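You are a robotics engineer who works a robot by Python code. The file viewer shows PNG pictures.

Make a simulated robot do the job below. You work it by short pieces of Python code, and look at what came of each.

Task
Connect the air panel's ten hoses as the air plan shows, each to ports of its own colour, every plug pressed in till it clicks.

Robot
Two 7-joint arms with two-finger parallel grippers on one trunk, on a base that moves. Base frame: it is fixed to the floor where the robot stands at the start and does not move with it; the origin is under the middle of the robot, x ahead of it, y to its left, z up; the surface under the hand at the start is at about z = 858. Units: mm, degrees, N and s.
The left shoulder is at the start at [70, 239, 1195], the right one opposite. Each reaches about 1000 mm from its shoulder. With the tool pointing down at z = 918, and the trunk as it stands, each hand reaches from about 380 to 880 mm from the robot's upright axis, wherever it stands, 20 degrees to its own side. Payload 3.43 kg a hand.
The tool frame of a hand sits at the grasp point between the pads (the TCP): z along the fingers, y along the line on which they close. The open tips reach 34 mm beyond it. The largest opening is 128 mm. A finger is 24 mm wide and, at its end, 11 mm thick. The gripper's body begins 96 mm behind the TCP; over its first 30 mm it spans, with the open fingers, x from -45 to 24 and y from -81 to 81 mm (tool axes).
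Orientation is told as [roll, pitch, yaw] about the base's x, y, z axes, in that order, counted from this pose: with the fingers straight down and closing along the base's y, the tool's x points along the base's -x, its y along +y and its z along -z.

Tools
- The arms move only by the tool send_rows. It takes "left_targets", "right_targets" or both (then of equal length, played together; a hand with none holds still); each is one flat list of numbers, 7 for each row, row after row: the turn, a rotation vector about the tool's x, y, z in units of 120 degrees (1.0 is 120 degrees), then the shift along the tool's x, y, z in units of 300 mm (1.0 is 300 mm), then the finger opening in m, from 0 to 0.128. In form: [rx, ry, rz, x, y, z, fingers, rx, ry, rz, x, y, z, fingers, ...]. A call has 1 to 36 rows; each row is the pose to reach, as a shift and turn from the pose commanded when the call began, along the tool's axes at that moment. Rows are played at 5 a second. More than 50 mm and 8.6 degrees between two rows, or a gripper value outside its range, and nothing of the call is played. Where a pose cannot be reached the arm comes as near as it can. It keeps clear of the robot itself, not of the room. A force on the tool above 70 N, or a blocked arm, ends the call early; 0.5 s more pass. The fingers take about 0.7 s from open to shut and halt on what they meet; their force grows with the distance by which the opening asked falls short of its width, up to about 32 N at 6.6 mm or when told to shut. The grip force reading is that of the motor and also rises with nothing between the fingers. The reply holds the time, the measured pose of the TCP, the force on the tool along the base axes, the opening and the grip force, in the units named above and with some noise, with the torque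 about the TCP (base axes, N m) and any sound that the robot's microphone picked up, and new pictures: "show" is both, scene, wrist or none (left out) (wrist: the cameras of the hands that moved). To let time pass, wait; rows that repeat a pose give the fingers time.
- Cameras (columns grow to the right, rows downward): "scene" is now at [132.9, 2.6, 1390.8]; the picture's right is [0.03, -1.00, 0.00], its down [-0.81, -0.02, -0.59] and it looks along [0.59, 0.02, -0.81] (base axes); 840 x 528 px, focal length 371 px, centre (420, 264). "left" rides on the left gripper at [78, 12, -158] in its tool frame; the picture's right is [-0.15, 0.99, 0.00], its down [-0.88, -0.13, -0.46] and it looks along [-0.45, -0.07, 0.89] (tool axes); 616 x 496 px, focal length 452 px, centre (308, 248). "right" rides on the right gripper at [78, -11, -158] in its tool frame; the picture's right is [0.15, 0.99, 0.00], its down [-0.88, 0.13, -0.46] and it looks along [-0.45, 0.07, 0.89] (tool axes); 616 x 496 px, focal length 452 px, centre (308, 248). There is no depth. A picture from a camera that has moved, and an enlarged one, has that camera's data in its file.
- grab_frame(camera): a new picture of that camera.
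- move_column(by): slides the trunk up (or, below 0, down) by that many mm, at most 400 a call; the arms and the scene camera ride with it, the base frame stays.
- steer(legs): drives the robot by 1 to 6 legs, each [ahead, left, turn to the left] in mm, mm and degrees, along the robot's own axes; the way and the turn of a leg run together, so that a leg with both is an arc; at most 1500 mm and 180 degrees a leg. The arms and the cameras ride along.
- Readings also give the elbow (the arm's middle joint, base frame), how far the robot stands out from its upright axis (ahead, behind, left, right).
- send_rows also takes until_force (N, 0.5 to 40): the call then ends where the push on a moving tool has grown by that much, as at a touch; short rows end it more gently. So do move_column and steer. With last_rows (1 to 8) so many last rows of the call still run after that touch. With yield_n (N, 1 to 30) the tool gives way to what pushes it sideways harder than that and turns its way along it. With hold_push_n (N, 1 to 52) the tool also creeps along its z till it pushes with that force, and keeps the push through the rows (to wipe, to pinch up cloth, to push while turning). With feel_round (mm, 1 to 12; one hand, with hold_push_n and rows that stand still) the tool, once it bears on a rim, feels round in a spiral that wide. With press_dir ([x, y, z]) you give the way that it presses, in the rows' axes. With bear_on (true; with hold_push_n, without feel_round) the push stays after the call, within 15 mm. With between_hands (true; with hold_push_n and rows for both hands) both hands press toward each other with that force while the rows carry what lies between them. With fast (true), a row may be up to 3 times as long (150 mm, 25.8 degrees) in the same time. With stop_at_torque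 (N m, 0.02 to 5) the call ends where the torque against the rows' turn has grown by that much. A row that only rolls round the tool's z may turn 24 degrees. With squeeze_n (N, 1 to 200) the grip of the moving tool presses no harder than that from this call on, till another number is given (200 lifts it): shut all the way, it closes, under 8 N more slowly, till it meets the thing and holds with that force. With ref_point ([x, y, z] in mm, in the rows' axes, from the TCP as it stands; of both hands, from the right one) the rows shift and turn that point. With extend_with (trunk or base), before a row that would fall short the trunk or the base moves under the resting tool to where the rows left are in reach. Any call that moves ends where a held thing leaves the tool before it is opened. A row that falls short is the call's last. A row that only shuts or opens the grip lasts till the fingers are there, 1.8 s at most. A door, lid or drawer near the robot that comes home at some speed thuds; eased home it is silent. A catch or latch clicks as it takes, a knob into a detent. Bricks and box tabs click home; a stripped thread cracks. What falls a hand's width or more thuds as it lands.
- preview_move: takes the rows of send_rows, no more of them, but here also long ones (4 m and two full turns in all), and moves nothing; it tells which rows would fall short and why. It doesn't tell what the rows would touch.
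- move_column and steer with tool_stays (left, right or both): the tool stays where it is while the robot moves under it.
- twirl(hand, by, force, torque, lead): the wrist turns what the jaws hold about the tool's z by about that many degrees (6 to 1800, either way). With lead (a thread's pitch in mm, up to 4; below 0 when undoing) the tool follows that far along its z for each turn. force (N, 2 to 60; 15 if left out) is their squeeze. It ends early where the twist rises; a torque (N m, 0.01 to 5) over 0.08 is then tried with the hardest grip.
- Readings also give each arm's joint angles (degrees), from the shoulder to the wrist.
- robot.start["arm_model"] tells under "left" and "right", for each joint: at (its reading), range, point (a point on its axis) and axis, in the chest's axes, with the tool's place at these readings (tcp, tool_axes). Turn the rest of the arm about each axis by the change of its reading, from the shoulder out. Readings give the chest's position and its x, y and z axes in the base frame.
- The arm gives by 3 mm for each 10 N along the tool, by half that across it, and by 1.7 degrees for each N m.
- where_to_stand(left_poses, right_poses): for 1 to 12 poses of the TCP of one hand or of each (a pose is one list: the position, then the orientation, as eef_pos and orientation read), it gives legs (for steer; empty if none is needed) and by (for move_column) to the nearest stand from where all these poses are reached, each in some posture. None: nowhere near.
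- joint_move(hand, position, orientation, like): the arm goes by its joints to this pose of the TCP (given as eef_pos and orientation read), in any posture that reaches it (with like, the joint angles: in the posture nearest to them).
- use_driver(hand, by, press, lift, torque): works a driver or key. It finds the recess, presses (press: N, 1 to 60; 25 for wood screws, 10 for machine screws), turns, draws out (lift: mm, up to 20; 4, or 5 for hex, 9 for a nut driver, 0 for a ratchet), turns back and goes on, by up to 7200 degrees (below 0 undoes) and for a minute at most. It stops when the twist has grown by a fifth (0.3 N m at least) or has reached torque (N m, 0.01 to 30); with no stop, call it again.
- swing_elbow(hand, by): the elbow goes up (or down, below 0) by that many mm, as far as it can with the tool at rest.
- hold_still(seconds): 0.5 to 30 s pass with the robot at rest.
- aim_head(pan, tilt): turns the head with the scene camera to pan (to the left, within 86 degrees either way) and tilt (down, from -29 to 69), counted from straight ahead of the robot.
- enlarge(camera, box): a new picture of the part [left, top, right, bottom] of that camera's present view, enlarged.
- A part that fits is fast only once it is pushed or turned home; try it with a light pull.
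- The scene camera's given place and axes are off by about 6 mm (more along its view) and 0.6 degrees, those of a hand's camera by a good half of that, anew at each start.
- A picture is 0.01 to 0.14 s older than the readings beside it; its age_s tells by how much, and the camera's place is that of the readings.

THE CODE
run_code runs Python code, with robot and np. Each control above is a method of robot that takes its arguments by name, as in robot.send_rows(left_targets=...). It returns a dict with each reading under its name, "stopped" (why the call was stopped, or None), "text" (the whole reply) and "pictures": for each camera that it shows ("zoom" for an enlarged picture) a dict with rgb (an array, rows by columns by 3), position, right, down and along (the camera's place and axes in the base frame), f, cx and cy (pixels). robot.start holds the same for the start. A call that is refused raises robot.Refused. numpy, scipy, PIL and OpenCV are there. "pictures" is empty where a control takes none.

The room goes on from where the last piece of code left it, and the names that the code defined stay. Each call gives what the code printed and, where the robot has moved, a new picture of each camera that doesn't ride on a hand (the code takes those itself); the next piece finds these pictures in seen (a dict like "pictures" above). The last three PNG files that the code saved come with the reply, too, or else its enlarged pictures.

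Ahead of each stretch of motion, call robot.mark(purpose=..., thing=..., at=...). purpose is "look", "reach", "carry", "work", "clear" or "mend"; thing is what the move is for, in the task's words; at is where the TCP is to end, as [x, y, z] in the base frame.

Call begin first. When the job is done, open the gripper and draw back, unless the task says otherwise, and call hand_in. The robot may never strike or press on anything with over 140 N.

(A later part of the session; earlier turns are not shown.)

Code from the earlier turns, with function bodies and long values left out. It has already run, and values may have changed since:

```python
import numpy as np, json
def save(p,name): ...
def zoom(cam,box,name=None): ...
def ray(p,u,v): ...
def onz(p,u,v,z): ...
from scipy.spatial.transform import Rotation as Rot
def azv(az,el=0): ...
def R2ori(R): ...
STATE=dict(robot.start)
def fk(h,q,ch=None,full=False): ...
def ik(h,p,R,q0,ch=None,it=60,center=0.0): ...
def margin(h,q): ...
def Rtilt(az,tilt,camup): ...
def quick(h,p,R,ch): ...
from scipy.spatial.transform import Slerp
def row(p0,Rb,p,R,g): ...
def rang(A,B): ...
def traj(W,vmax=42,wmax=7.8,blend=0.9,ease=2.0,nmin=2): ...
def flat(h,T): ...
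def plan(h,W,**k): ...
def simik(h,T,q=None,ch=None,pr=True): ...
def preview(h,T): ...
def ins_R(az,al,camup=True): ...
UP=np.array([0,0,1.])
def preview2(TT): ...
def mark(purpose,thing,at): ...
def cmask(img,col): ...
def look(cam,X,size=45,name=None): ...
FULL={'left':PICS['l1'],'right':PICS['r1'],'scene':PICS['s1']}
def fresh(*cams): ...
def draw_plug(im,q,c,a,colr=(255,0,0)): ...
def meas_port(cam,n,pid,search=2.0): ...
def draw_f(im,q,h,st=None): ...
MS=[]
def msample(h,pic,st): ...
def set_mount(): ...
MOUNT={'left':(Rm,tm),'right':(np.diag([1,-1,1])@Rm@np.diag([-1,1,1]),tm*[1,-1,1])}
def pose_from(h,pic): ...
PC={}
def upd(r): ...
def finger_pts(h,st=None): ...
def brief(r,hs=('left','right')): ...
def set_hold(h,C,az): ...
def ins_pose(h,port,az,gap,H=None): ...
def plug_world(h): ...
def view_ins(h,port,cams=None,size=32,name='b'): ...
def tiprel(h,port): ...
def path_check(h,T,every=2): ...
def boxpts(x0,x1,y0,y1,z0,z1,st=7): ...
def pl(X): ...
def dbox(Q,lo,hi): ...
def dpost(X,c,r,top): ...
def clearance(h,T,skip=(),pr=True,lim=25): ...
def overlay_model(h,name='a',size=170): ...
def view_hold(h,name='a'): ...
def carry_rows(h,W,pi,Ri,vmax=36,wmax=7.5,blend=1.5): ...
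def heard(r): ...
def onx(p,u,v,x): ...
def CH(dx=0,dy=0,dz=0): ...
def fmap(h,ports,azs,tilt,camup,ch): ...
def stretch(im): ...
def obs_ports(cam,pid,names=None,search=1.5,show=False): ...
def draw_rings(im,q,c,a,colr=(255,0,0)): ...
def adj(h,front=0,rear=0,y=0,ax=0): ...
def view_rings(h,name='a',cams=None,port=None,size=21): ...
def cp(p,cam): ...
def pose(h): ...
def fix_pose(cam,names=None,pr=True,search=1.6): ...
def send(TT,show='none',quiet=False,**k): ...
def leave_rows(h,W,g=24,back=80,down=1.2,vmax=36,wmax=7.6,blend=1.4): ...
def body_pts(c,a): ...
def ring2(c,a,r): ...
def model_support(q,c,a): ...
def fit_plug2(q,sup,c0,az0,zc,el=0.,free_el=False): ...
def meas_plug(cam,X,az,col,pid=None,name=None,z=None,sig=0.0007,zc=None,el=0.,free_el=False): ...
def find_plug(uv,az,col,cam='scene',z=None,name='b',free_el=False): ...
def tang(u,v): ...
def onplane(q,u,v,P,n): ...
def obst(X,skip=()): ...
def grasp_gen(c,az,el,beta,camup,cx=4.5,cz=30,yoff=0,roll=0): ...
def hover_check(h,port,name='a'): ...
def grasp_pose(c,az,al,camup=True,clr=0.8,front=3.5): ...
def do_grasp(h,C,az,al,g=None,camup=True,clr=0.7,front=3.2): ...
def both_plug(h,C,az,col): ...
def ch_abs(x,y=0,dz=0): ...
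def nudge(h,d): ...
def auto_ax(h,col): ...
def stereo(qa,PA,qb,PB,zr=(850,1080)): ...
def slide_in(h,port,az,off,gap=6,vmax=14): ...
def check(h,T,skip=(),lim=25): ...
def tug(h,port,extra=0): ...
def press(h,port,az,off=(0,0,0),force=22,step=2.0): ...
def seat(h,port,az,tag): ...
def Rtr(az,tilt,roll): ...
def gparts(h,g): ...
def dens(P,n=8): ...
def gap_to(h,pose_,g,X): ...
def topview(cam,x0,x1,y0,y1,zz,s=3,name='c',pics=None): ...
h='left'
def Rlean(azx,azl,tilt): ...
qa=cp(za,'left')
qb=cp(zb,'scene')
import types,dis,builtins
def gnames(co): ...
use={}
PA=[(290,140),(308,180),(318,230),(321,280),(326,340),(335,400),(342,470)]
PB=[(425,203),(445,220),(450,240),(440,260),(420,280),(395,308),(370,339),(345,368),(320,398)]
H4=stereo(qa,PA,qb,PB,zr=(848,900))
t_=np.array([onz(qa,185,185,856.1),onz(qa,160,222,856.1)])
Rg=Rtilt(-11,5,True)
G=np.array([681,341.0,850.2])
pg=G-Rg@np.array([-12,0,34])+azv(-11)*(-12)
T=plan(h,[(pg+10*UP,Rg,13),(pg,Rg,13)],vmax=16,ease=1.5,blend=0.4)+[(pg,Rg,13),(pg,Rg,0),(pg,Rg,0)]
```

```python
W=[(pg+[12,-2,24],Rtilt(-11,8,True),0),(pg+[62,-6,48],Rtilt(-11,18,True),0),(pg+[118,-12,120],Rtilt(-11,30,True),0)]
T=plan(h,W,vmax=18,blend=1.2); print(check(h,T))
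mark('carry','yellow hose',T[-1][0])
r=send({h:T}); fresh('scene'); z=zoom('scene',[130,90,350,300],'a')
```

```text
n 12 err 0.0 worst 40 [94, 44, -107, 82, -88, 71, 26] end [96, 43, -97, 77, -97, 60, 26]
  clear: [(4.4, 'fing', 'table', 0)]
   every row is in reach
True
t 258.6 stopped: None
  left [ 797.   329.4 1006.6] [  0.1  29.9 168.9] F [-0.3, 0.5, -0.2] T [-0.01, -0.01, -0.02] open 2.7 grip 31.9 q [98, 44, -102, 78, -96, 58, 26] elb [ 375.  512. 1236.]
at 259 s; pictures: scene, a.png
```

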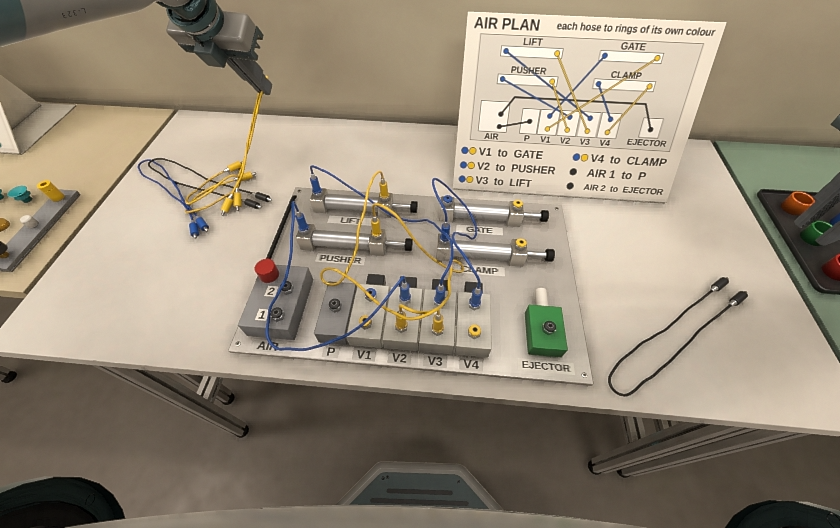

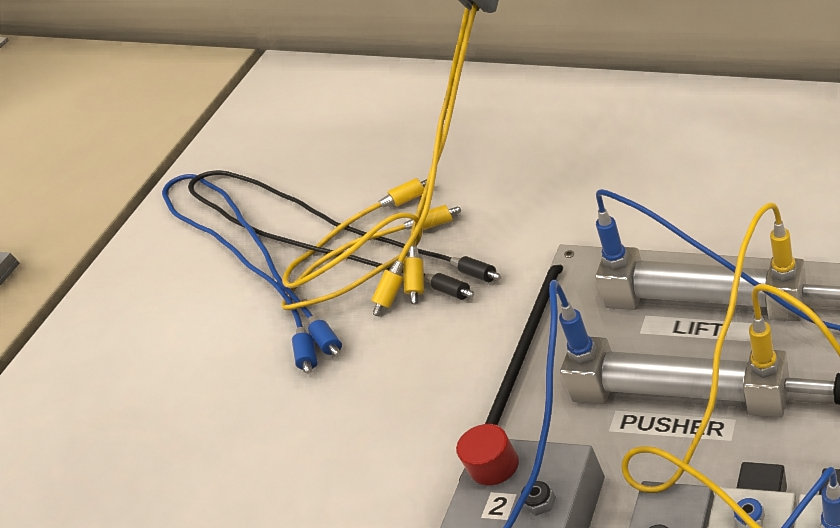

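```python
z=zoom('scene',[190,150,280,225],'a')
save(FULL['left'],'b.png')
```

```text
at 259 s; pictures: a.png, b.png
```

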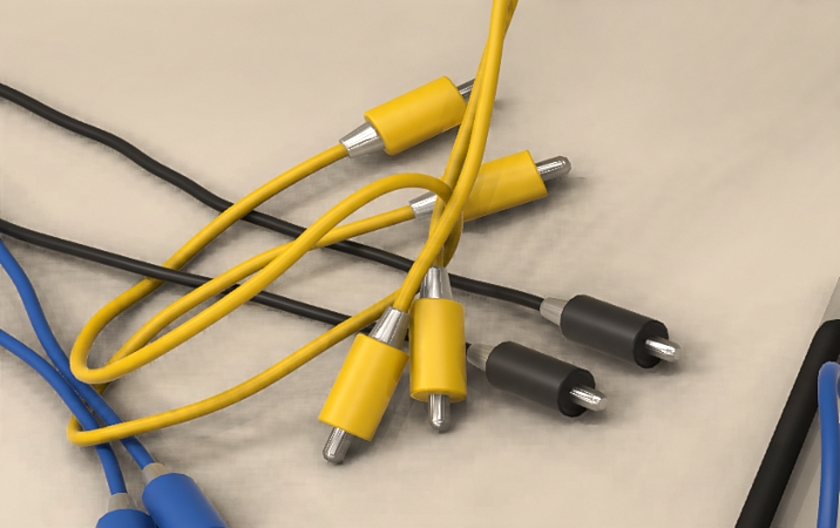

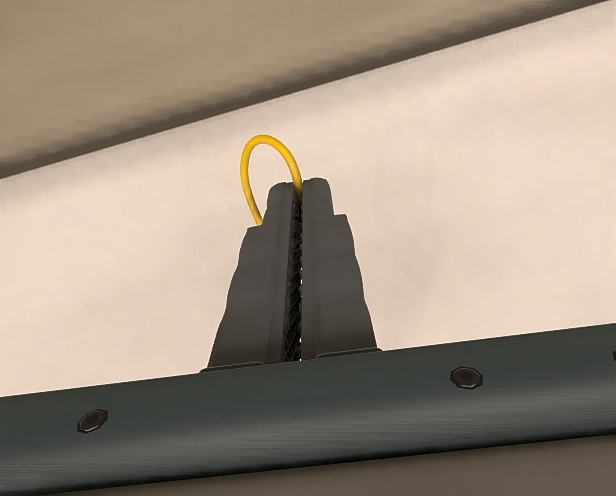

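```python
W=[(np.array([790,322,1080.]),Rtilt(-11,28,True),0),(np.array([755,315,1165.]),Rtilt(-14,20,True),0)]
T=plan(h,W,vmax=18,blend=1.2); print(check(h,T))
mark('carry','yellow hose',T[-1][0])
r=send({h:T}); fresh('scene'); z=zoom('scene',[110,60,350,280],'a')
```

```text
n 12 err 0.0 worst 32 [110, 39, -96, 70, -84, 83, 18] end [110, 39, -96, 70, -84, 83, 18]
  clear: []
   every row is in reach
True
t 261.6 stopped: None
  left [ 753.8  313.5 1163.7] [ -0.1  20.  166.3] F [-0.2, -0.3, -0.1] T [0.01, 0.0, 0.01] open 2.7 grip 31.9 q [112, 40, -98, 73, -83, 82, 19] elb [ 378.  488. 1318.]
at 262 s; pictures: scene, a.png
```

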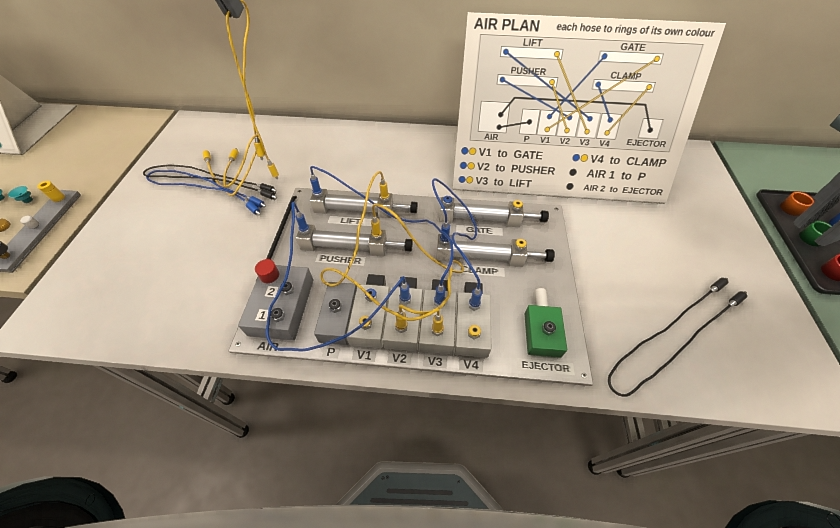

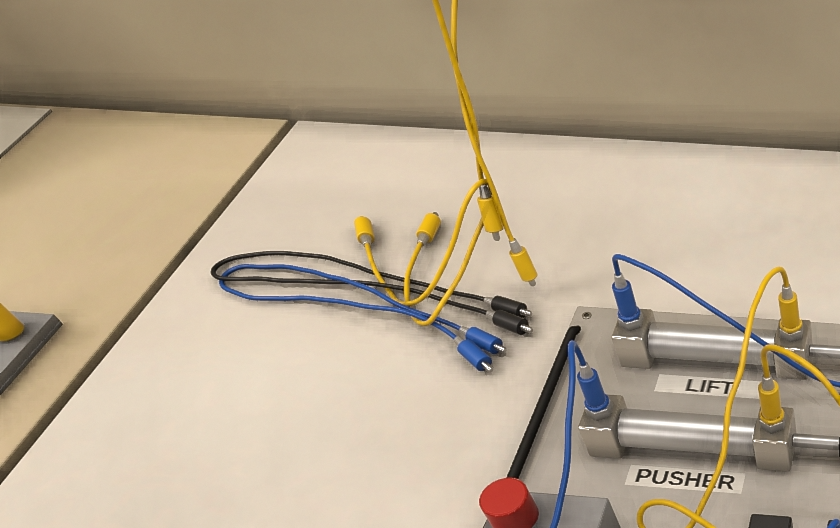

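```python
z=zoom('scene',[225,115,295,185],'a')
z=zoom('scene',[180,140,290,220],'b')
```

```text
at 262 s; pictures: a.png, b.png
```

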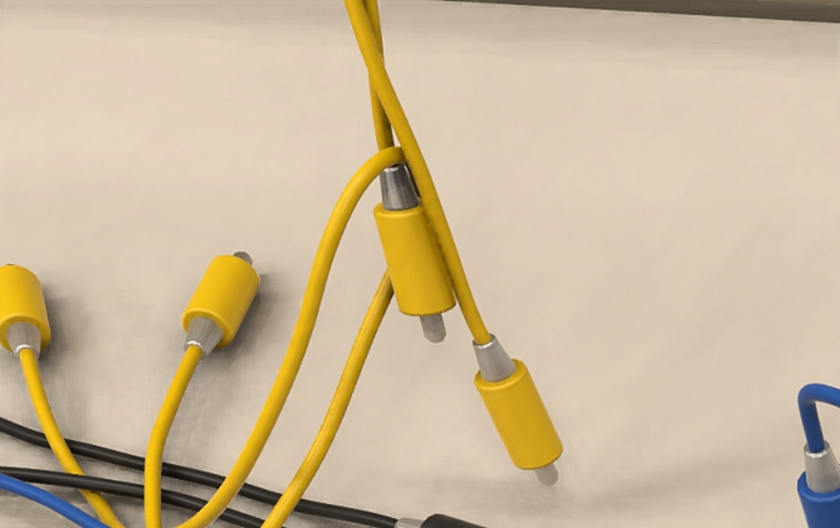

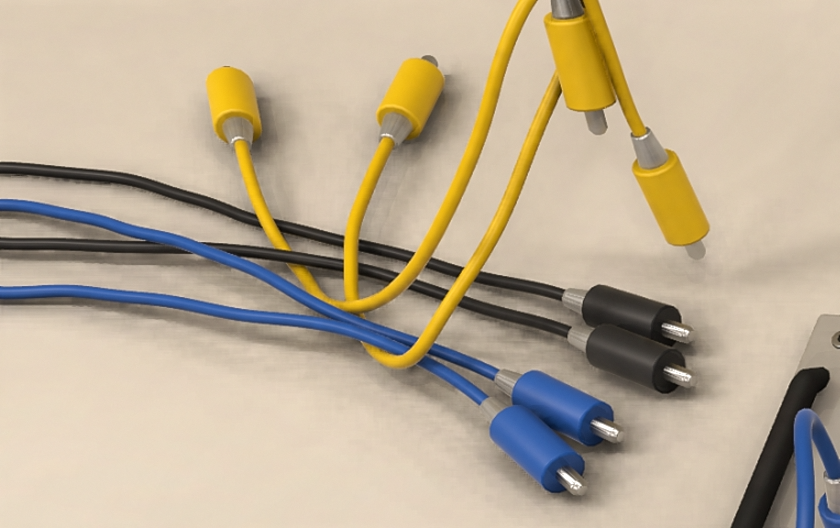

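```python
W=[(np.array([715,365,1180.]),Rtilt(-14,18,True),0),(np.array([670,415,1205.]),Rtilt(-14,18,True),0)]
T=plan(h,W,vmax=26,blend=1.0); print(check(h,T))
mark('carry','yellow hose',T[-1][0])
r=send({h:T}); fresh('scene'); z=zoom('scene',[90,60,330,280],'a')
```

```text
n 8 err 0.0 worst 25 [118, 53, -97, 80, -80, 90, 14] end [118, 53, -97, 80, -80, 90, 14]
  clear: []
   every row is in reach
True
t 264.4 stopped: None
  left [ 670.   415.9 1205.3] [ -0.   18.1 165.8] F [0.7, 0.1, -0.2] T [0.02, -0.06, -0.01] open 2.7 grip 32.1 q [119, 53, -98, 81, -80, 90, 14] elb [ 299.  563. 1323.]
at 266 s; pictures: scene, a.png
```

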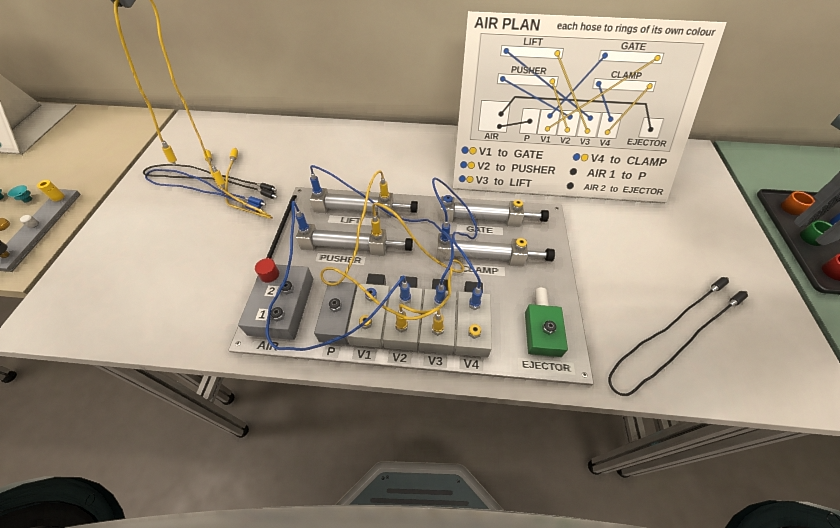

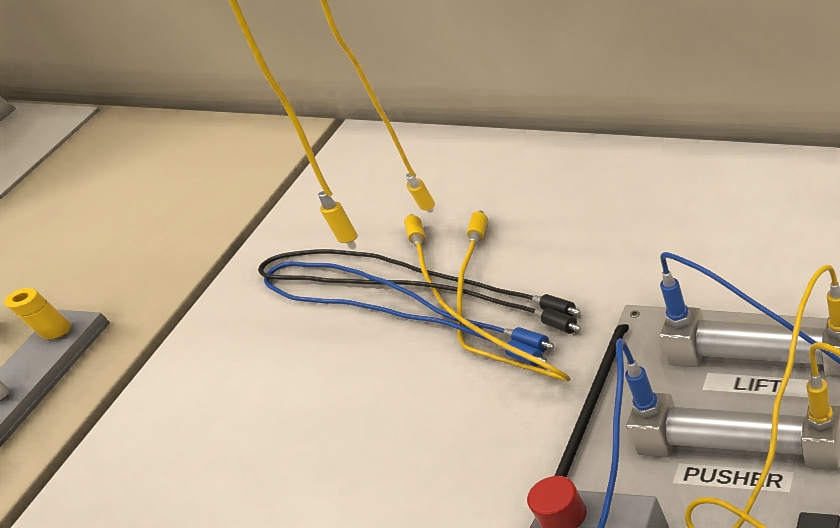

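```python
hr='right'
q0=np.array(STATE['right_joint angles'])
for C in ([600,-420,856.1],[540,-380,856.1]):
  for az in (-15,-30,-45,-60,-75):
    pg_,Rg_,ct,at=grasp_pose(np.array(C),az,50,True)
    T=plan(hr,[(pg_+UP*60,Rg_,22),(pg_,Rg_,22)]); q,e,m=simik(hr,T,pr=False)
    H_=dict(c=ct,a=at); out=[]
    for port,azi in (('V4y',105),('CLAMPy',110)):
        pi_,Ri_=ins_pose(hr,port,azi,0,H_); T2=traj([(pg_,Rg_,0),(pi_+UP*80,Ri_,0),(pi_,Ri_,0)]); q2,e2,m2=simik(hr,T2,q=q,pr=False); out.append((port,round(e2),round(m2),q2.round().astype(int).tolist()))
    print(C[:2],az,round(e),round(m),q.round().astype(int).tolist(),out)
fresh('scene'); q=cp(FULL['scene'],'scene'); z=zoom('scene',[90,0,330,220],'a'); qz=cp(z,'scene')
```

```text
[600, -420] -15 0 3 [42, 67, -60, 126, -161, 73, 79] [('V4y', 0, 4, [89, 54, -103, 139, -82, 45, 151]), ('CLAMPy', 0, 5, [71, 53, -74, 106, -66, 74, 117])]
[600, -420] -30 0 7 [91, 59, -120, 125, -157, 82, 114] [('V4y', 0, 4, [87, 55, -100, 139, -83, 46, 152]), ('CLAMPy', 0, 8, [71, 53, -74, 106, -66, 74, 117])]
[600, -420] -45 0 14 [91, 52, -119, 121, -148, 93, 126] [('V4y', 0, 4, [86, 55, -99, 139, -83, 47, 152]), ('CLAMPy', 0, 12, [73, 53, -76, 106, -65, 73, 117])]
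[600, -420] -60 0 14 [91, 45, -118, 114, -137, 101, 136] [('V4y', 0, 4, [84, 55, -97, 139, -83, 48, 152]), ('CLAMPy', 0, 14, [77, 54, -81, 106, -63, 70, 115])]
[600, -420] -75 0 13 [95, 38, -123, 105, -123, 102, 147] [('V4y', 0, 4, [75, 55, -85, 139, -84, 55, 153]), ('CLAMPy', 0, 14, [78, 54, -83, 106, -62, 69, 115])]
[540, -380] -15 7 1 [42, 68, -65, 137, -163, 82, 85] [('V4y', 3, 1, [86, 55, -99, 139, -83, 47, 152]), ('CLAMPy', 2, 1, [70, 53, -73, 106, -66, 75, 117])]
[540, -380] -30 0 4 [88, 57, -121, 136, -160, 94, 121] [('V4y', 0, 4, [82, 55, -94, 139, -83, 50, 152]), ('CLAMPy', 0, 5, [70, 53, -73, 106, -66, 75, 117])]
[540, -380] -45 0 9 [92, 48, -124, 131, -146, 102, 137] [('V4y', 0, 4, [78, 55, -89, 139, -84, 53, 153]), ('CLAMPy', 0, 12, [73, 53, -77, 106, -64, 73, 116])]
[540, -380] -60 0 10 [95, 40, -126, 124, -132, 105, 150] [('V4y', 0, 4, [68, 54, -76, 139, -85, 60, 153]), ('CLAMPy', 0, 11, [76, 54, -81, 106, -63, 71, 115])]
[540, -380] -75 0 9 [96, 35, -126, 115, -118, 106, 159] [('V4y', 0, 4, [51, 50, -55, 139, -87, 73, 154]), ('CLAMPy', 0, 10, [84, 54, -92, 106, -59, 66, 112])]
at 274 s; pictures: a.png
```

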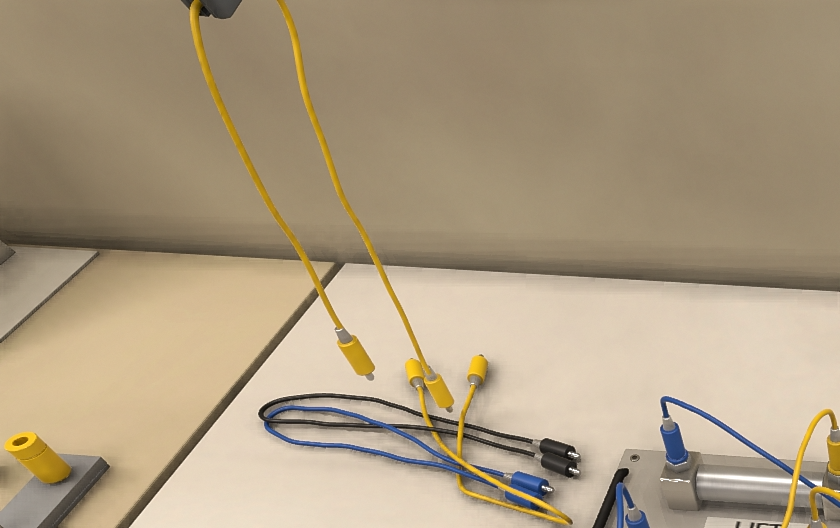

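```python
azx=-135
def mixR(f,azl,t): return Rlean(-14+(azx+14)*f,azl,t)
W=[(np.array([670,370,1345.]),mixR(0.15,-12,42),0),(np.array([630,150,1375.]),mixR(0.5,-18,55),0),(np.array([600,-150,1370.]),mixR(0.9,-30,62),0),(np.array([595,-400,1300.]),mixR(1,-40,66),0),(np.array([595,-452,1215.]),mixR(1,-42,64),0)]
T=plan(h,W,vmax=40,blend=2.5,ease=5)
W2=[(np.array([585,-442,1150.]),mixR(1,-42,58),0),(np.array([545,-400,1060.]),mixR(1,-42,46),0),(np.array([470,-322,965.]),mixR(1,-42,26),0),(np.array([408,-262,903.]),mixR(1,-42,8),0)]
T2=traj([T[-1]]+W2,vmax=28,blend=1.5,ease=2.5)
q,_,_=simik(h,T); simik(h,T2,q=q); clearance(h,T+T2)
pr_,Rr_=pose(hr)
Tr=plan(hr,[(np.array([440,-640,1080.]),Rtilt(-50,25,True),22)],vmax=25,ease=3)
simik(hr,Tr)
print(len(T),len(T2),preview2({h:(T+T2)[1::2],hr:Tr[1::2]}))
```

```text
n 32 err 57.4 worst 1 [112, -22, -90, 68, -126, 53, -24] end [113, -22, -97, 66, -124, 48, -20]
n 18 err 46.9 worst 1 [104, -22, -84, 65, -132, 58, -27] end [95, -17, -103, 91, -93, 73, -26]
  clear: [(9.9, 'fing', 'plate', 49), (17.7, 'fing', 'table', 49)]
n 9 err 0.0 worst 13 [115, 85, -101, 119, -98, 102, 94] end [106, 91, -88, 115, -107, 98, 70]
32 18 left hand would fall short: row 15, 16, 17, 18 (row 15: joint 2 at its end (1 is at the shoulder); short by 12.0 mm and 0.0 degrees; another posture of the arm reaches the last pose; with extend_with the robot looks for a place from which the rows are in reach)
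at 278 s; pictures: scene
```

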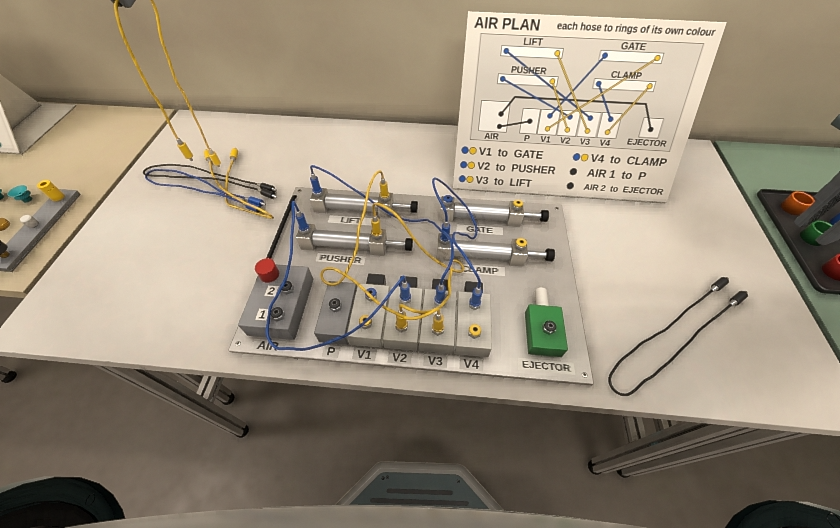

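```python
azx=-145
W=[(np.array([670,370,1345.]),mixR(0.15,-15,42),0),(np.array([630,150,1375.]),mixR(0.45,-28,55),0),(np.array([600,-150,1370.]),mixR(0.85,-50,64),0),(np.array([595,-400,1300.]),mixR(1,-66,70),0),(np.array([595,-452,1215.]),mixR(1,-68,70),0)]
T=plan(h,W,vmax=40,blend=2.5,ease=5)
W2=[(np.array([585,-442,1150.]),mixR(1,-68,64),0),(np.array([545,-400,1060.]),mixR(1,-68,52),0),(np.array([470,-322,965.]),mixR(1,-62,30),0),(np.array([410,-264,906.]),mixR(1,-55,10),0)]
T2=traj([T[-1]]+W2,vmax=28,blend=1.5,ease=2.5)
q,_,_=simik(h,T); simik(h,T2,q=q); clearance(h,T+T2)
print(len(T),len(T2),preview2({h:(T+T2)[1::2],hr:Tr[1::2]}))
```

```text
n 32 err 0.0 worst 6 [103, -17, -90, 66, -111, 26, -41] end [103, -17, -90, 66, -111, 26, -41]
n 18 err 0.0 worst 6 [103, -17, -90, 66, -111, 26, -41] end [86, -14, -95, 92, -102, 80, -37]
  clear: [(12.4, 'fing', 'plate', 49), (20.3, 'fing', 'table', 49)]
32 18 every row is in reach
at 282 s; pictures: scene
```

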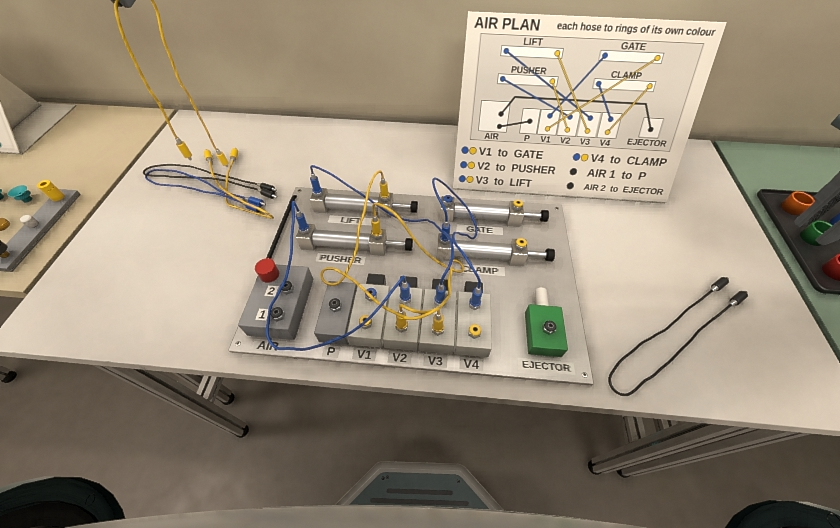

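```python
T=plan(h,W,vmax=40,blend=2.5,ease=5)
mark('carry','yellow hose to the free table on the right',T2[-1][0])
r=send({h:T,hr:Tr}); fresh('scene'); save(FULL['right'],'a.png')
```

```text
t 290.5 stopped: None
  left [ 596.  -452.  1215.3] [-69.7  12.2  26.6] F [0.4, 0.2, 0.0] T [-0.02, -0.01, 0.0] open 2.7 grip 32.2 q [103, -16, -90, 68, -114, 26, -38] elb [ 441.   88. 1286.]
  right [ 441.3 -639.5 1079.7] [ -0.2  24.7 129.8] F [0.0, -0.3, 1.2] T [-0.01, 0.02, 0.01] open 21.3 grip 0.0 q [113, 92, -95, 116, -107, 99, 70] elb [  67. -670. 1198.]
at 292 s; pictures: scene, a.png
```

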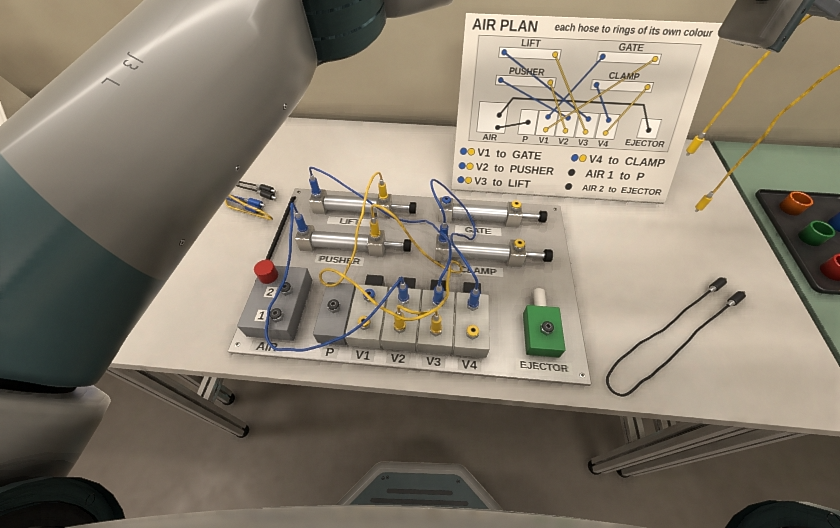

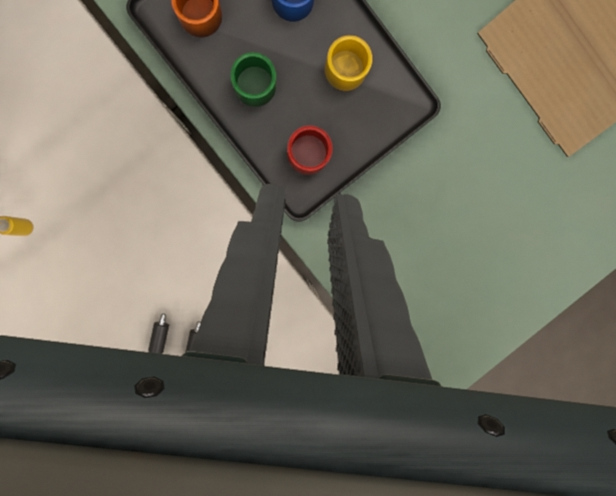

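```python
def tri(qa,ua,qb,ub):
    o1,d1=ray(qa,*ua); o2,d2=ray(qb,*ub); t=np.linalg.lstsq(np.c_[d1,-d2],o2-o1,rcond=None)[0]; a=o1+d1*t[0]; b=o2+d2*t[1]; return (a+b)/2,np.linalg.norm(a-b)
qs=cp(FULL['scene'],'scene'); qr=cp(FULL['right'],'right')
print(tri(qs,(703,203),qr,(19,226)))
o,d=ray(qs,695,146)
for zz in (930,950,970,990): print(onz(qs,695,146,zz))
```

```text
(array([ 589.1, -490.2,  907.5]), np.float64(4.84619175863498))
[ 723.1 -514.9  930. ]
[ 695.8 -492.2  950. ]
[ 668.4 -469.4  970. ]
[ 641.1 -446.6  990. ]
at 292 s; pictures: none, as the robot has not moved
```

```python
W2=[(np.array([588,-446,1160.]),mixR(1,-68,65),0),(np.array([540,-398,1070.]),mixR(1,-68,52),0),(np.array([470,-322,970.]),mixR(1,-62,30),0),(np.array([415,-266,906.]),mixR(1,-55,10),0)]
T2=plan(h,W2,vmax=26,blend=1.5,ease=2.5); print(check(h,T2))
mark('carry','yellow hose onto the right table',T2[-1][0])
r=send({h:T2}); fresh('scene'); save(FULL['left'],'a.png')
```

```text
n 19 err 0.0 worst 7 [102, -16, -91, 67, -112, 26, -40] end [86, -14, -95, 91, -102, 80, -38]
  clear: [(12.4, 'fing', 'plate', 18), (20.3, 'fing', 'table', 18)]
   every row is in reach
True
t 301.2 stopped: None
  left [ 415.8 -265.9  905.9] [-9.6  0.1 35. ] F [0.1, -0.2, -0.1] T [0.03, -0.02, 0.0] open 2.7 grip 31.7 q [100, -17, -108, 92, -89, 63, -36] elb [ 444.   82. 1259.]
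at 301 s; pictures: scene, a.png
```

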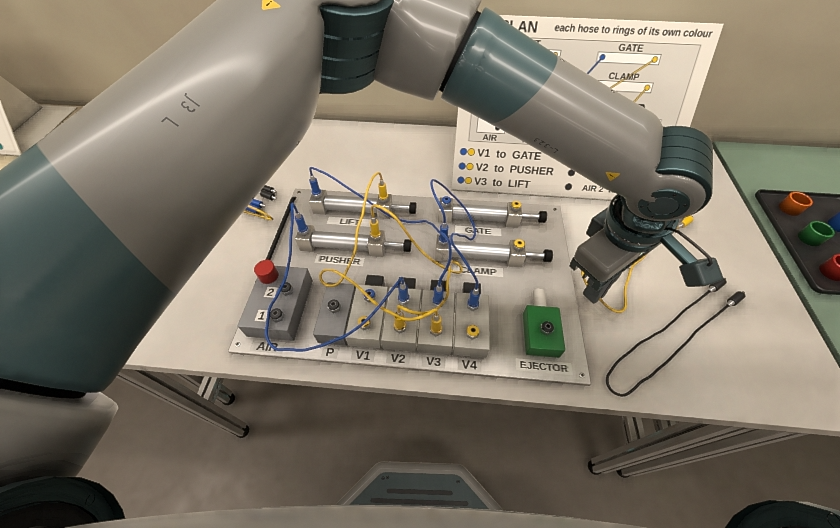

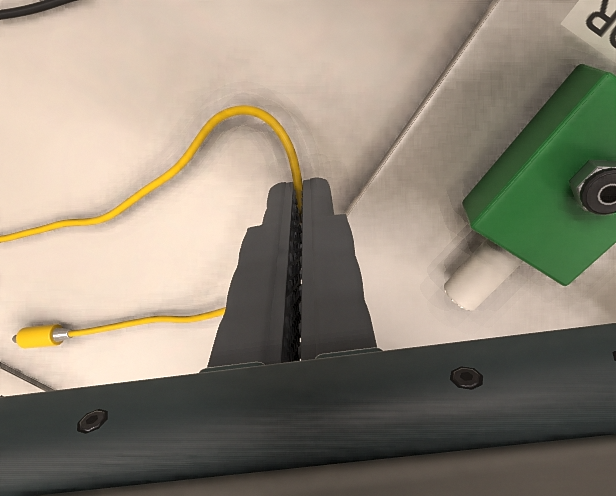

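```python
ql=cp(FULL['left'],'left'); qs=cp(FULL['scene'],'scene')
print(onz(ql,38,336,856.1),onz(ql,70,333,854),onz(qs,688,220,856.1))
fresh('right'); PC.pop('right',None); pose('right'); save(FULL['right'],'a.png')
C1,az1=find_plug((38,336),-40,'y',cam='left',name='b')
```

```text
[ 598.6 -381.8  856.1] [ 585.3 -363.2  854. ] [ 599.5 -497.5  856.1]
plug left [ 597.8 -379.9  856.1] az -50.8 res 0.20 el 0.0
at 301 s; pictures: a.png, b.png
```

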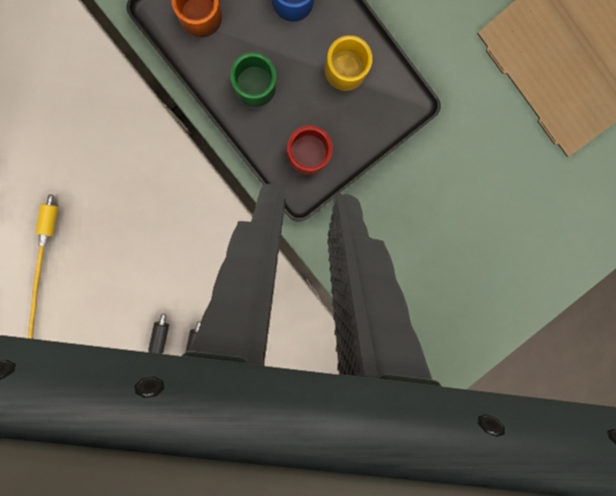

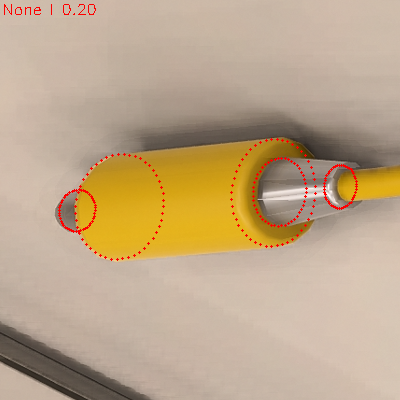

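```python
p,R=pose('left')
WL=[(p+[0,0,60],R,24),(np.array([450,-170,1070.]),mixR(0.9,-55,25),24),(np.array([560,150,1110.]),mixR(0.45,-30,30),24),(np.array([660,440,1070.]),Rtilt(-5,35,True),24)]
TL=[(p-UP*4,R,16),(p-UP*4,R,24)]+traj([(p-UP*4,R,24)]+WL,vmax=42,blend=1.5)
pg,Rg,_,_=grasp_pose(C1,az1,50,True)
WR=[(np.array([540,-480,1040.]),Rtilt(-50,40,True),25),(pg+UP*70+[0,-10,0],Rg,25),(pg+UP*32,Rg,25)]
TR=plan('right',WR,vmax=30,blend=1.5); pr_,Rr_=pose('right')
TR=[(pr_,Rr_,22)]*(len(TL)-len(TR))+TR
def armpts(h,T):
    q=np.array(STATE[h+'_joint angles'],float); out=[]
    for p,R,g in T:
        q,e,a=ik(h,p,R,q,None,it=8,center=0.15); pp,Rr,P,X=fk(h,q,None,True)
        out.append(np.vstack([dens([P[1],P[3],P[5],p+R[:,2]*30],6),p+R@MOUNT[h][1]]))
    return out
def armgap(TL,TR):
    n=max(len(TL),len(TR)); A=armpts('left',list(TL)+[TL[-1]]*(n-len(TL))); B=armpts('right',list(TR)+[TR[-1]]*(n-len(TR)))
    return [int(np.linalg.norm(a[:,None]-b[None],axis=2).min()) for a,b in zip(A,B)]
print(len(TL),len(TR),armgap(TL,TR))
simik('left',TL); clearance('left',TL); simik('right',TR); clearance('right',TR)
print(preview2({'left':TL,'right':TR}))
```

```text
26 26 [314, 314, 309, 298, 293, 293, 300, 313, 335, 362, 391, 422, 455, 478, 478, 478, 478, 478, 478, 478, 478, 478, 478, 478, 478, 478]
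n 26 err 0.0 worst 7 [97, -16, -106, 91, -91, 65, -37] end [103, 68, -97, 104, -103, 64, 34]
  clear: [(7.5, 'fing', 'plate', 1), (15.4, 'fing', 'table', 1)]
n 26 err 0.0 worst 15 [96, 43, -121, 121, -137, 100, 135] end [96, 43, -121, 121, -137, 100, 135]
  clear: []
every row is in reach
at 301 s; pictures: scene
```

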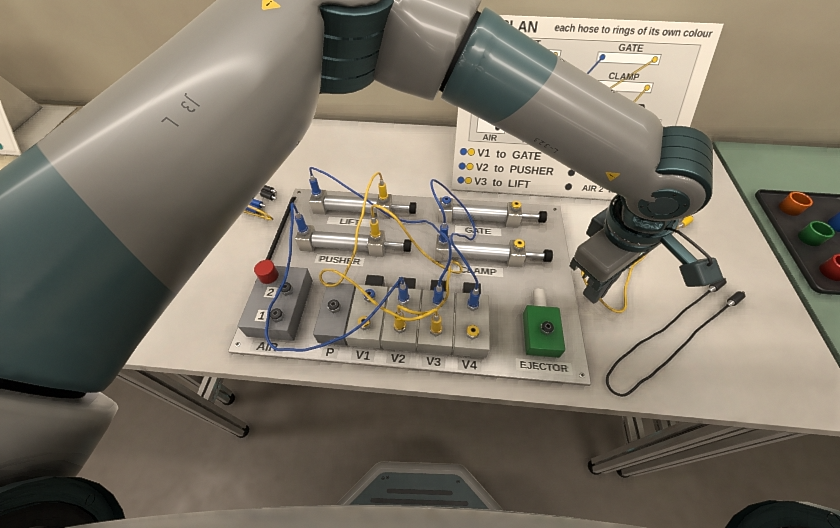

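```python
mark('reach','yellow hose plug',pg)
r=send({'left':TL,'right':TR}); fresh('scene'); fix_pose('scene',pr=False)
h='right'
C1,az1=find_plug(C1,az1,'y',cam='right',name='b')
save(FULL['right'],'a.png'); z=zoom('scene',[110,130,310,255],'c')
```

```text
t 307.7 stopped: None
  left [ 659.3  440.7 1069.1] [  0.1  35.2 174.9] F [0.2, 1.0, 0.3] T [-0.01, -0.02, 0.0] open 23.7 grip 0.0 q [112, 68, -108, 106, -102, 61, 36] elb [ 232.  626. 1253.]
  right [ 584.7 -365.   913.7] [  0.1  50.3 129.5] F [-0.4, 0.1, -0.2] T [0.01, 0.0, -0.01] open 24.5 grip 0.1 q [90, 46, -113, 122, -141, 104, 130] elb [ 368. -527. 1183.]
plug right [ 608.3 -384.1  856.1] az -48.6 res 0.34 el 0.0
at 308 s; pictures: scene, b.png, a.png, c.png
```

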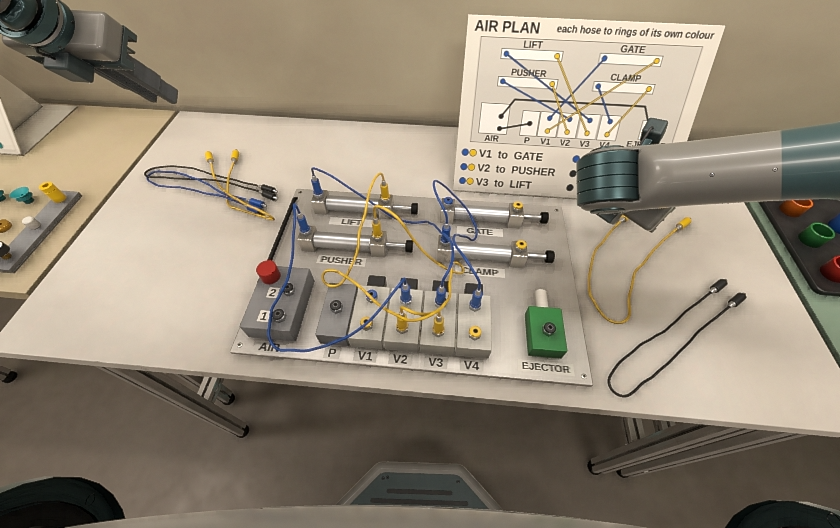

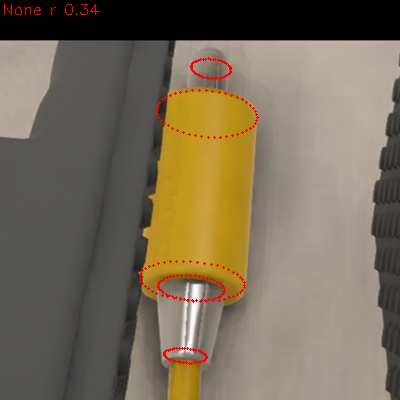

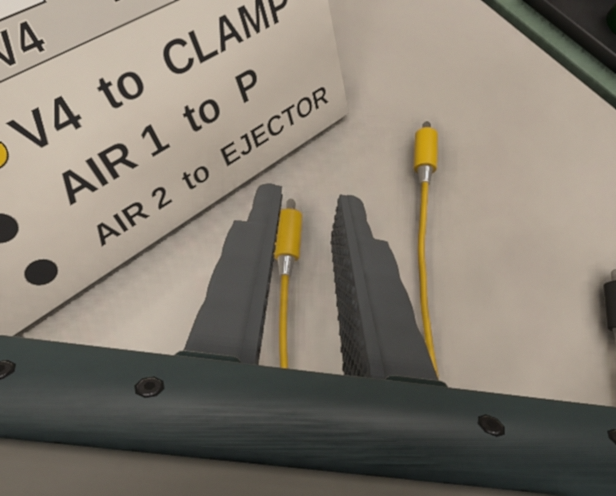

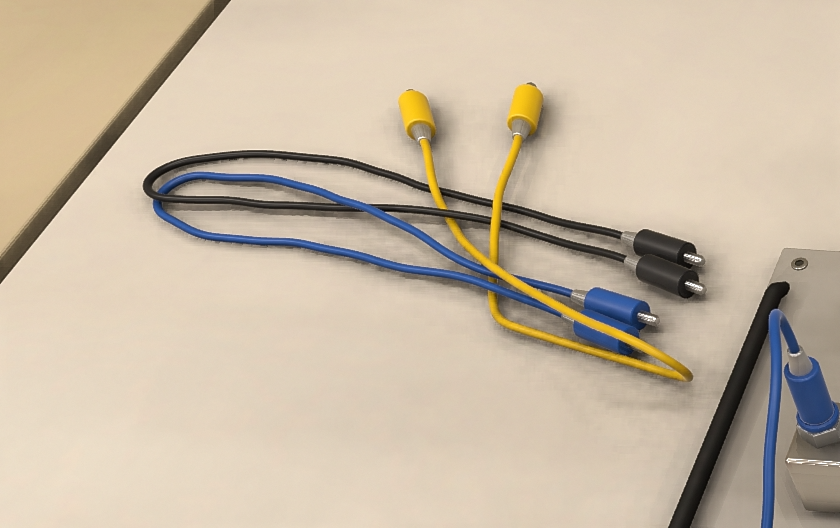

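```python
pg,Rg,_,_=grasp_pose(C1,az1,50,True); clearance(h,[(pg,Rg,25)],lim=40)
mark('reach','yellow hose plug',pg)
r=do_grasp(h,C1,az1,50,camup=True)
auto_ax(h,'y'); view_rings(h,'a',cams=[h])
```

```text
clear: [(1.0, 'fing', 'table', 0), (14.2, 'fing', 'plan', 0)]
t 309.6 stopped: None
  right [ 594.6 -368.9  881.2] [ -0.1  50.  131.1] F [1.0, 0.2, 0.7] T [-0.02, -0.04, 0.01] open 12.5 grip 32.0 q [89, 46, -116, 119, -144, 99, 130] elb [ 370. -527. 1174.]
target [ 594.9 -368.9  881.1] [  0.   50.  131.4]
hold [-6.15, 0.0, 31.54] angle 40.0
axial offset 1.40 [1.2 1.4 1.4 1.4 1.4]
px/mm 14.285714285714286
at 310 s; pictures: scene, a.png
```

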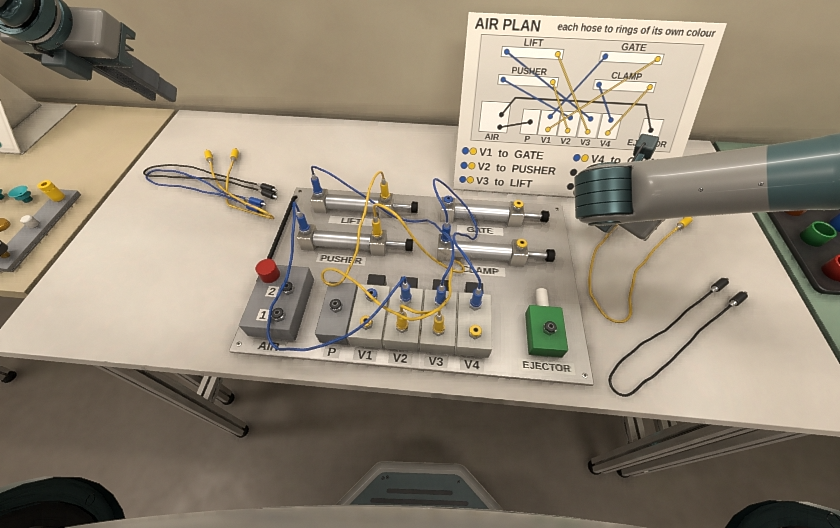

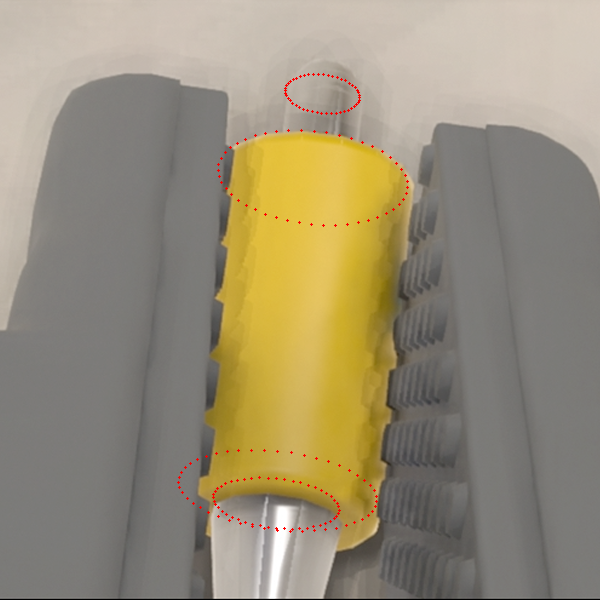

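```python
PORT='CLAMPy'; AZI=108
pi,Ri=ins_pose(h,PORT,AZI,7); p,R=pose(h)
sl=Slerp([0,1],Rot.from_matrix([R,Ri])); Rm=lambda f: sl(f).as_matrix()
W=[(p+[-12,10,45],Rm(0.08),0),(np.array([535,-270,985.]),Rm(0.55),0),(pi+[3,-12,38],Ri,0),(pi+UP*12,Ri,0)]
T=carry_rows(h,W,pi,Ri); ok=check(h,T,skip=(PORT,)); print(ok)
if ok:
    mark('carry','yellow hose plug to CLAMP yellow port',pi)
    r=send({h:T}); hover_check(h,PORT)
```

```text
n 18 err 0.0 worst 13 [86, 49, -104, 121, -139, 102, 125] end [76, 54, -80, 107, -63, 70, 118]
  clear: [(8.6, 'fing', 'table', 0), (24.6, 'fing', 'plan', 0)]
   every row is in reach
True
t 313.7 stopped: None
  right [ 503.  -180.4  952.3] [ -0.  -40.  108.1] F [-0.1, -0.4, -0.1] T [-0.02, 0.0, 0.01] open 12.5 grip 32.3 q [80, 55, -85, 108, -62, 67, 117] elb [ 314. -575. 1148.]
fix right [ 0.6  1.3 -1. ] [0.0, -0.0, 0.03] ['GATEb', 'GATEy', 'CLAMPy', 'EJ'] res 2.2
tip - port [-0.8  0.9  4.6]
px/mm 14.285714285714286
at 314 s; pictures: scene, a.png
```

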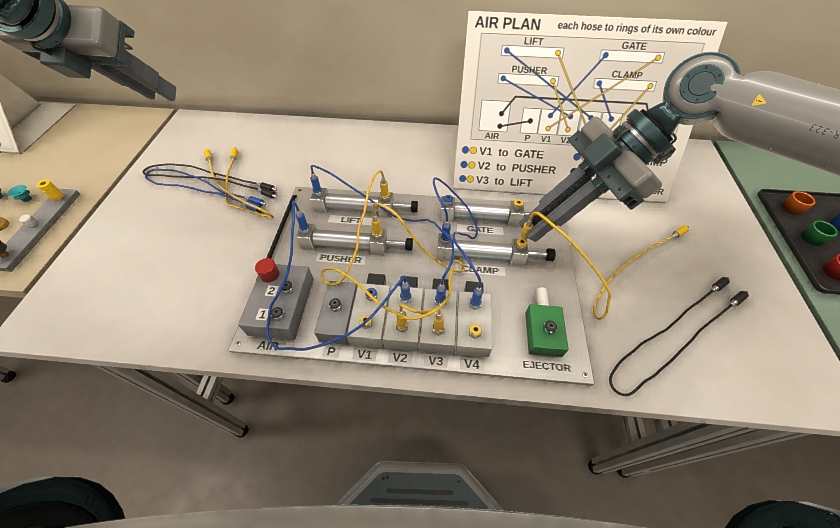

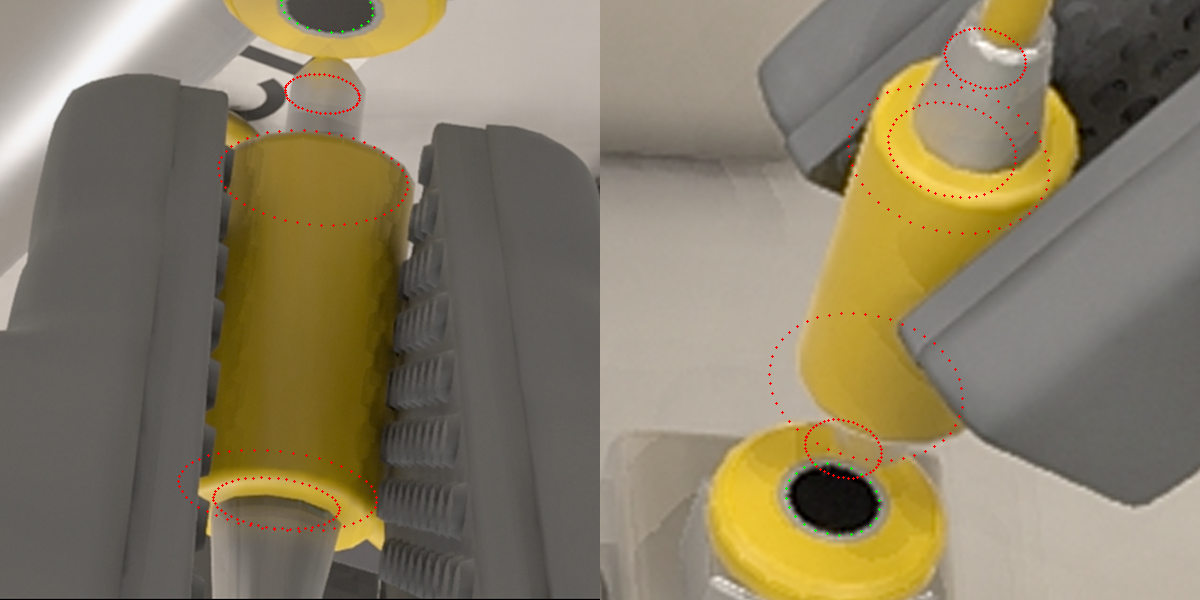

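```python
adj(h,front=1.4,rear=1.3,ax=-1.2,y=0.2); print(tiprel(h,PORT)); view_rings(h,'a',port=PORT)
```

```text
[-0.5 -0.5  5.8]
px/mm 14.285714285714286
at 314 s; pictures: a.png
```

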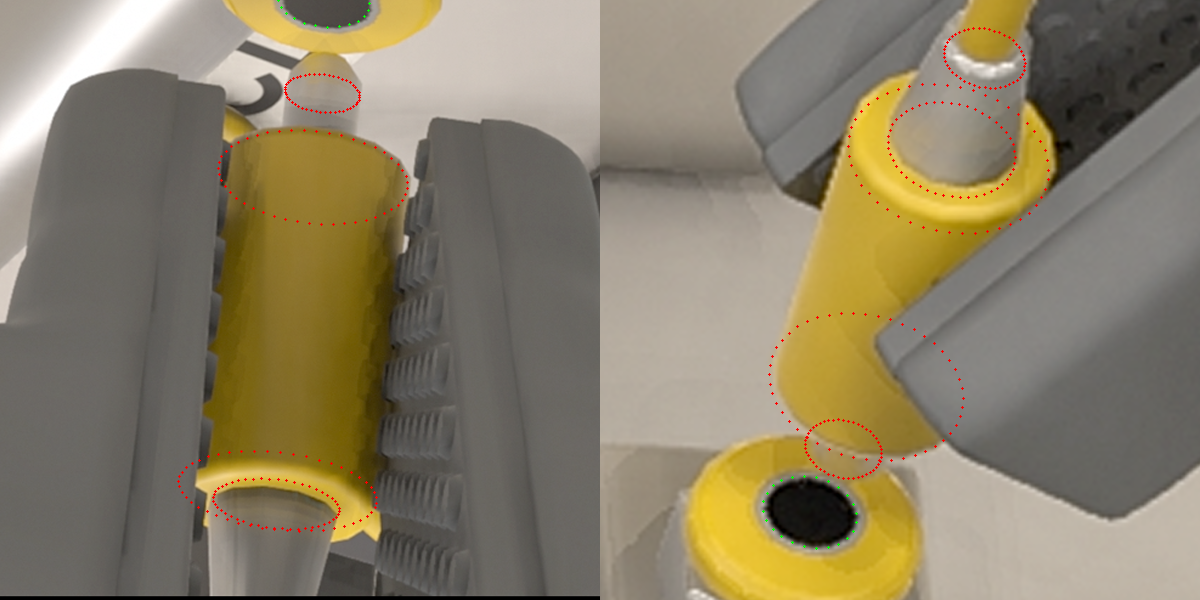

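```python
adj(h,front=0.2,rear=0.1,ax=-0.3)
mark('work','yellow hose plug into CLAMP yellow port',ins_pose(h,PORT,AZI,-9)[0])
ok=seat(h,PORT,AZI,'Y4s'); print(ok)
fresh('scene'); fix_pose('scene',pr=False)
C2,az2=find_plug((682,232),-50,'y',name='b'); z=zoom('scene',[480,170,720,330],'a')
```

```text
t 317.1 stopped: stopped in row 15 (right hand): the force on the tool changed by as much as was asked; the commanded pose now lies on the row's line, as far along as the tool got
  right [ 504.1 -179.3  935.8] [  0.4 -41.2 108.2] F [-3.6, 1.3, 3.8] T [0.14, 0.11, 0.1] open 12.5 grip 31.7 q [78, 55, -85, 107, -61, 66, 114] elb [ 316. -571. 1140.]
  >> heard: snap
tip - port [-0.4 -0.1 -9. ] ['heard: snap']
tug: mean force [-0.15, 1.63, -2.79] rise 1.0 []
True
plug scene [ 566.8 -468.2  856.1] az -55.4 res 0.47 el -0.0
at 318 s; pictures: scene, b.png, a.png
```

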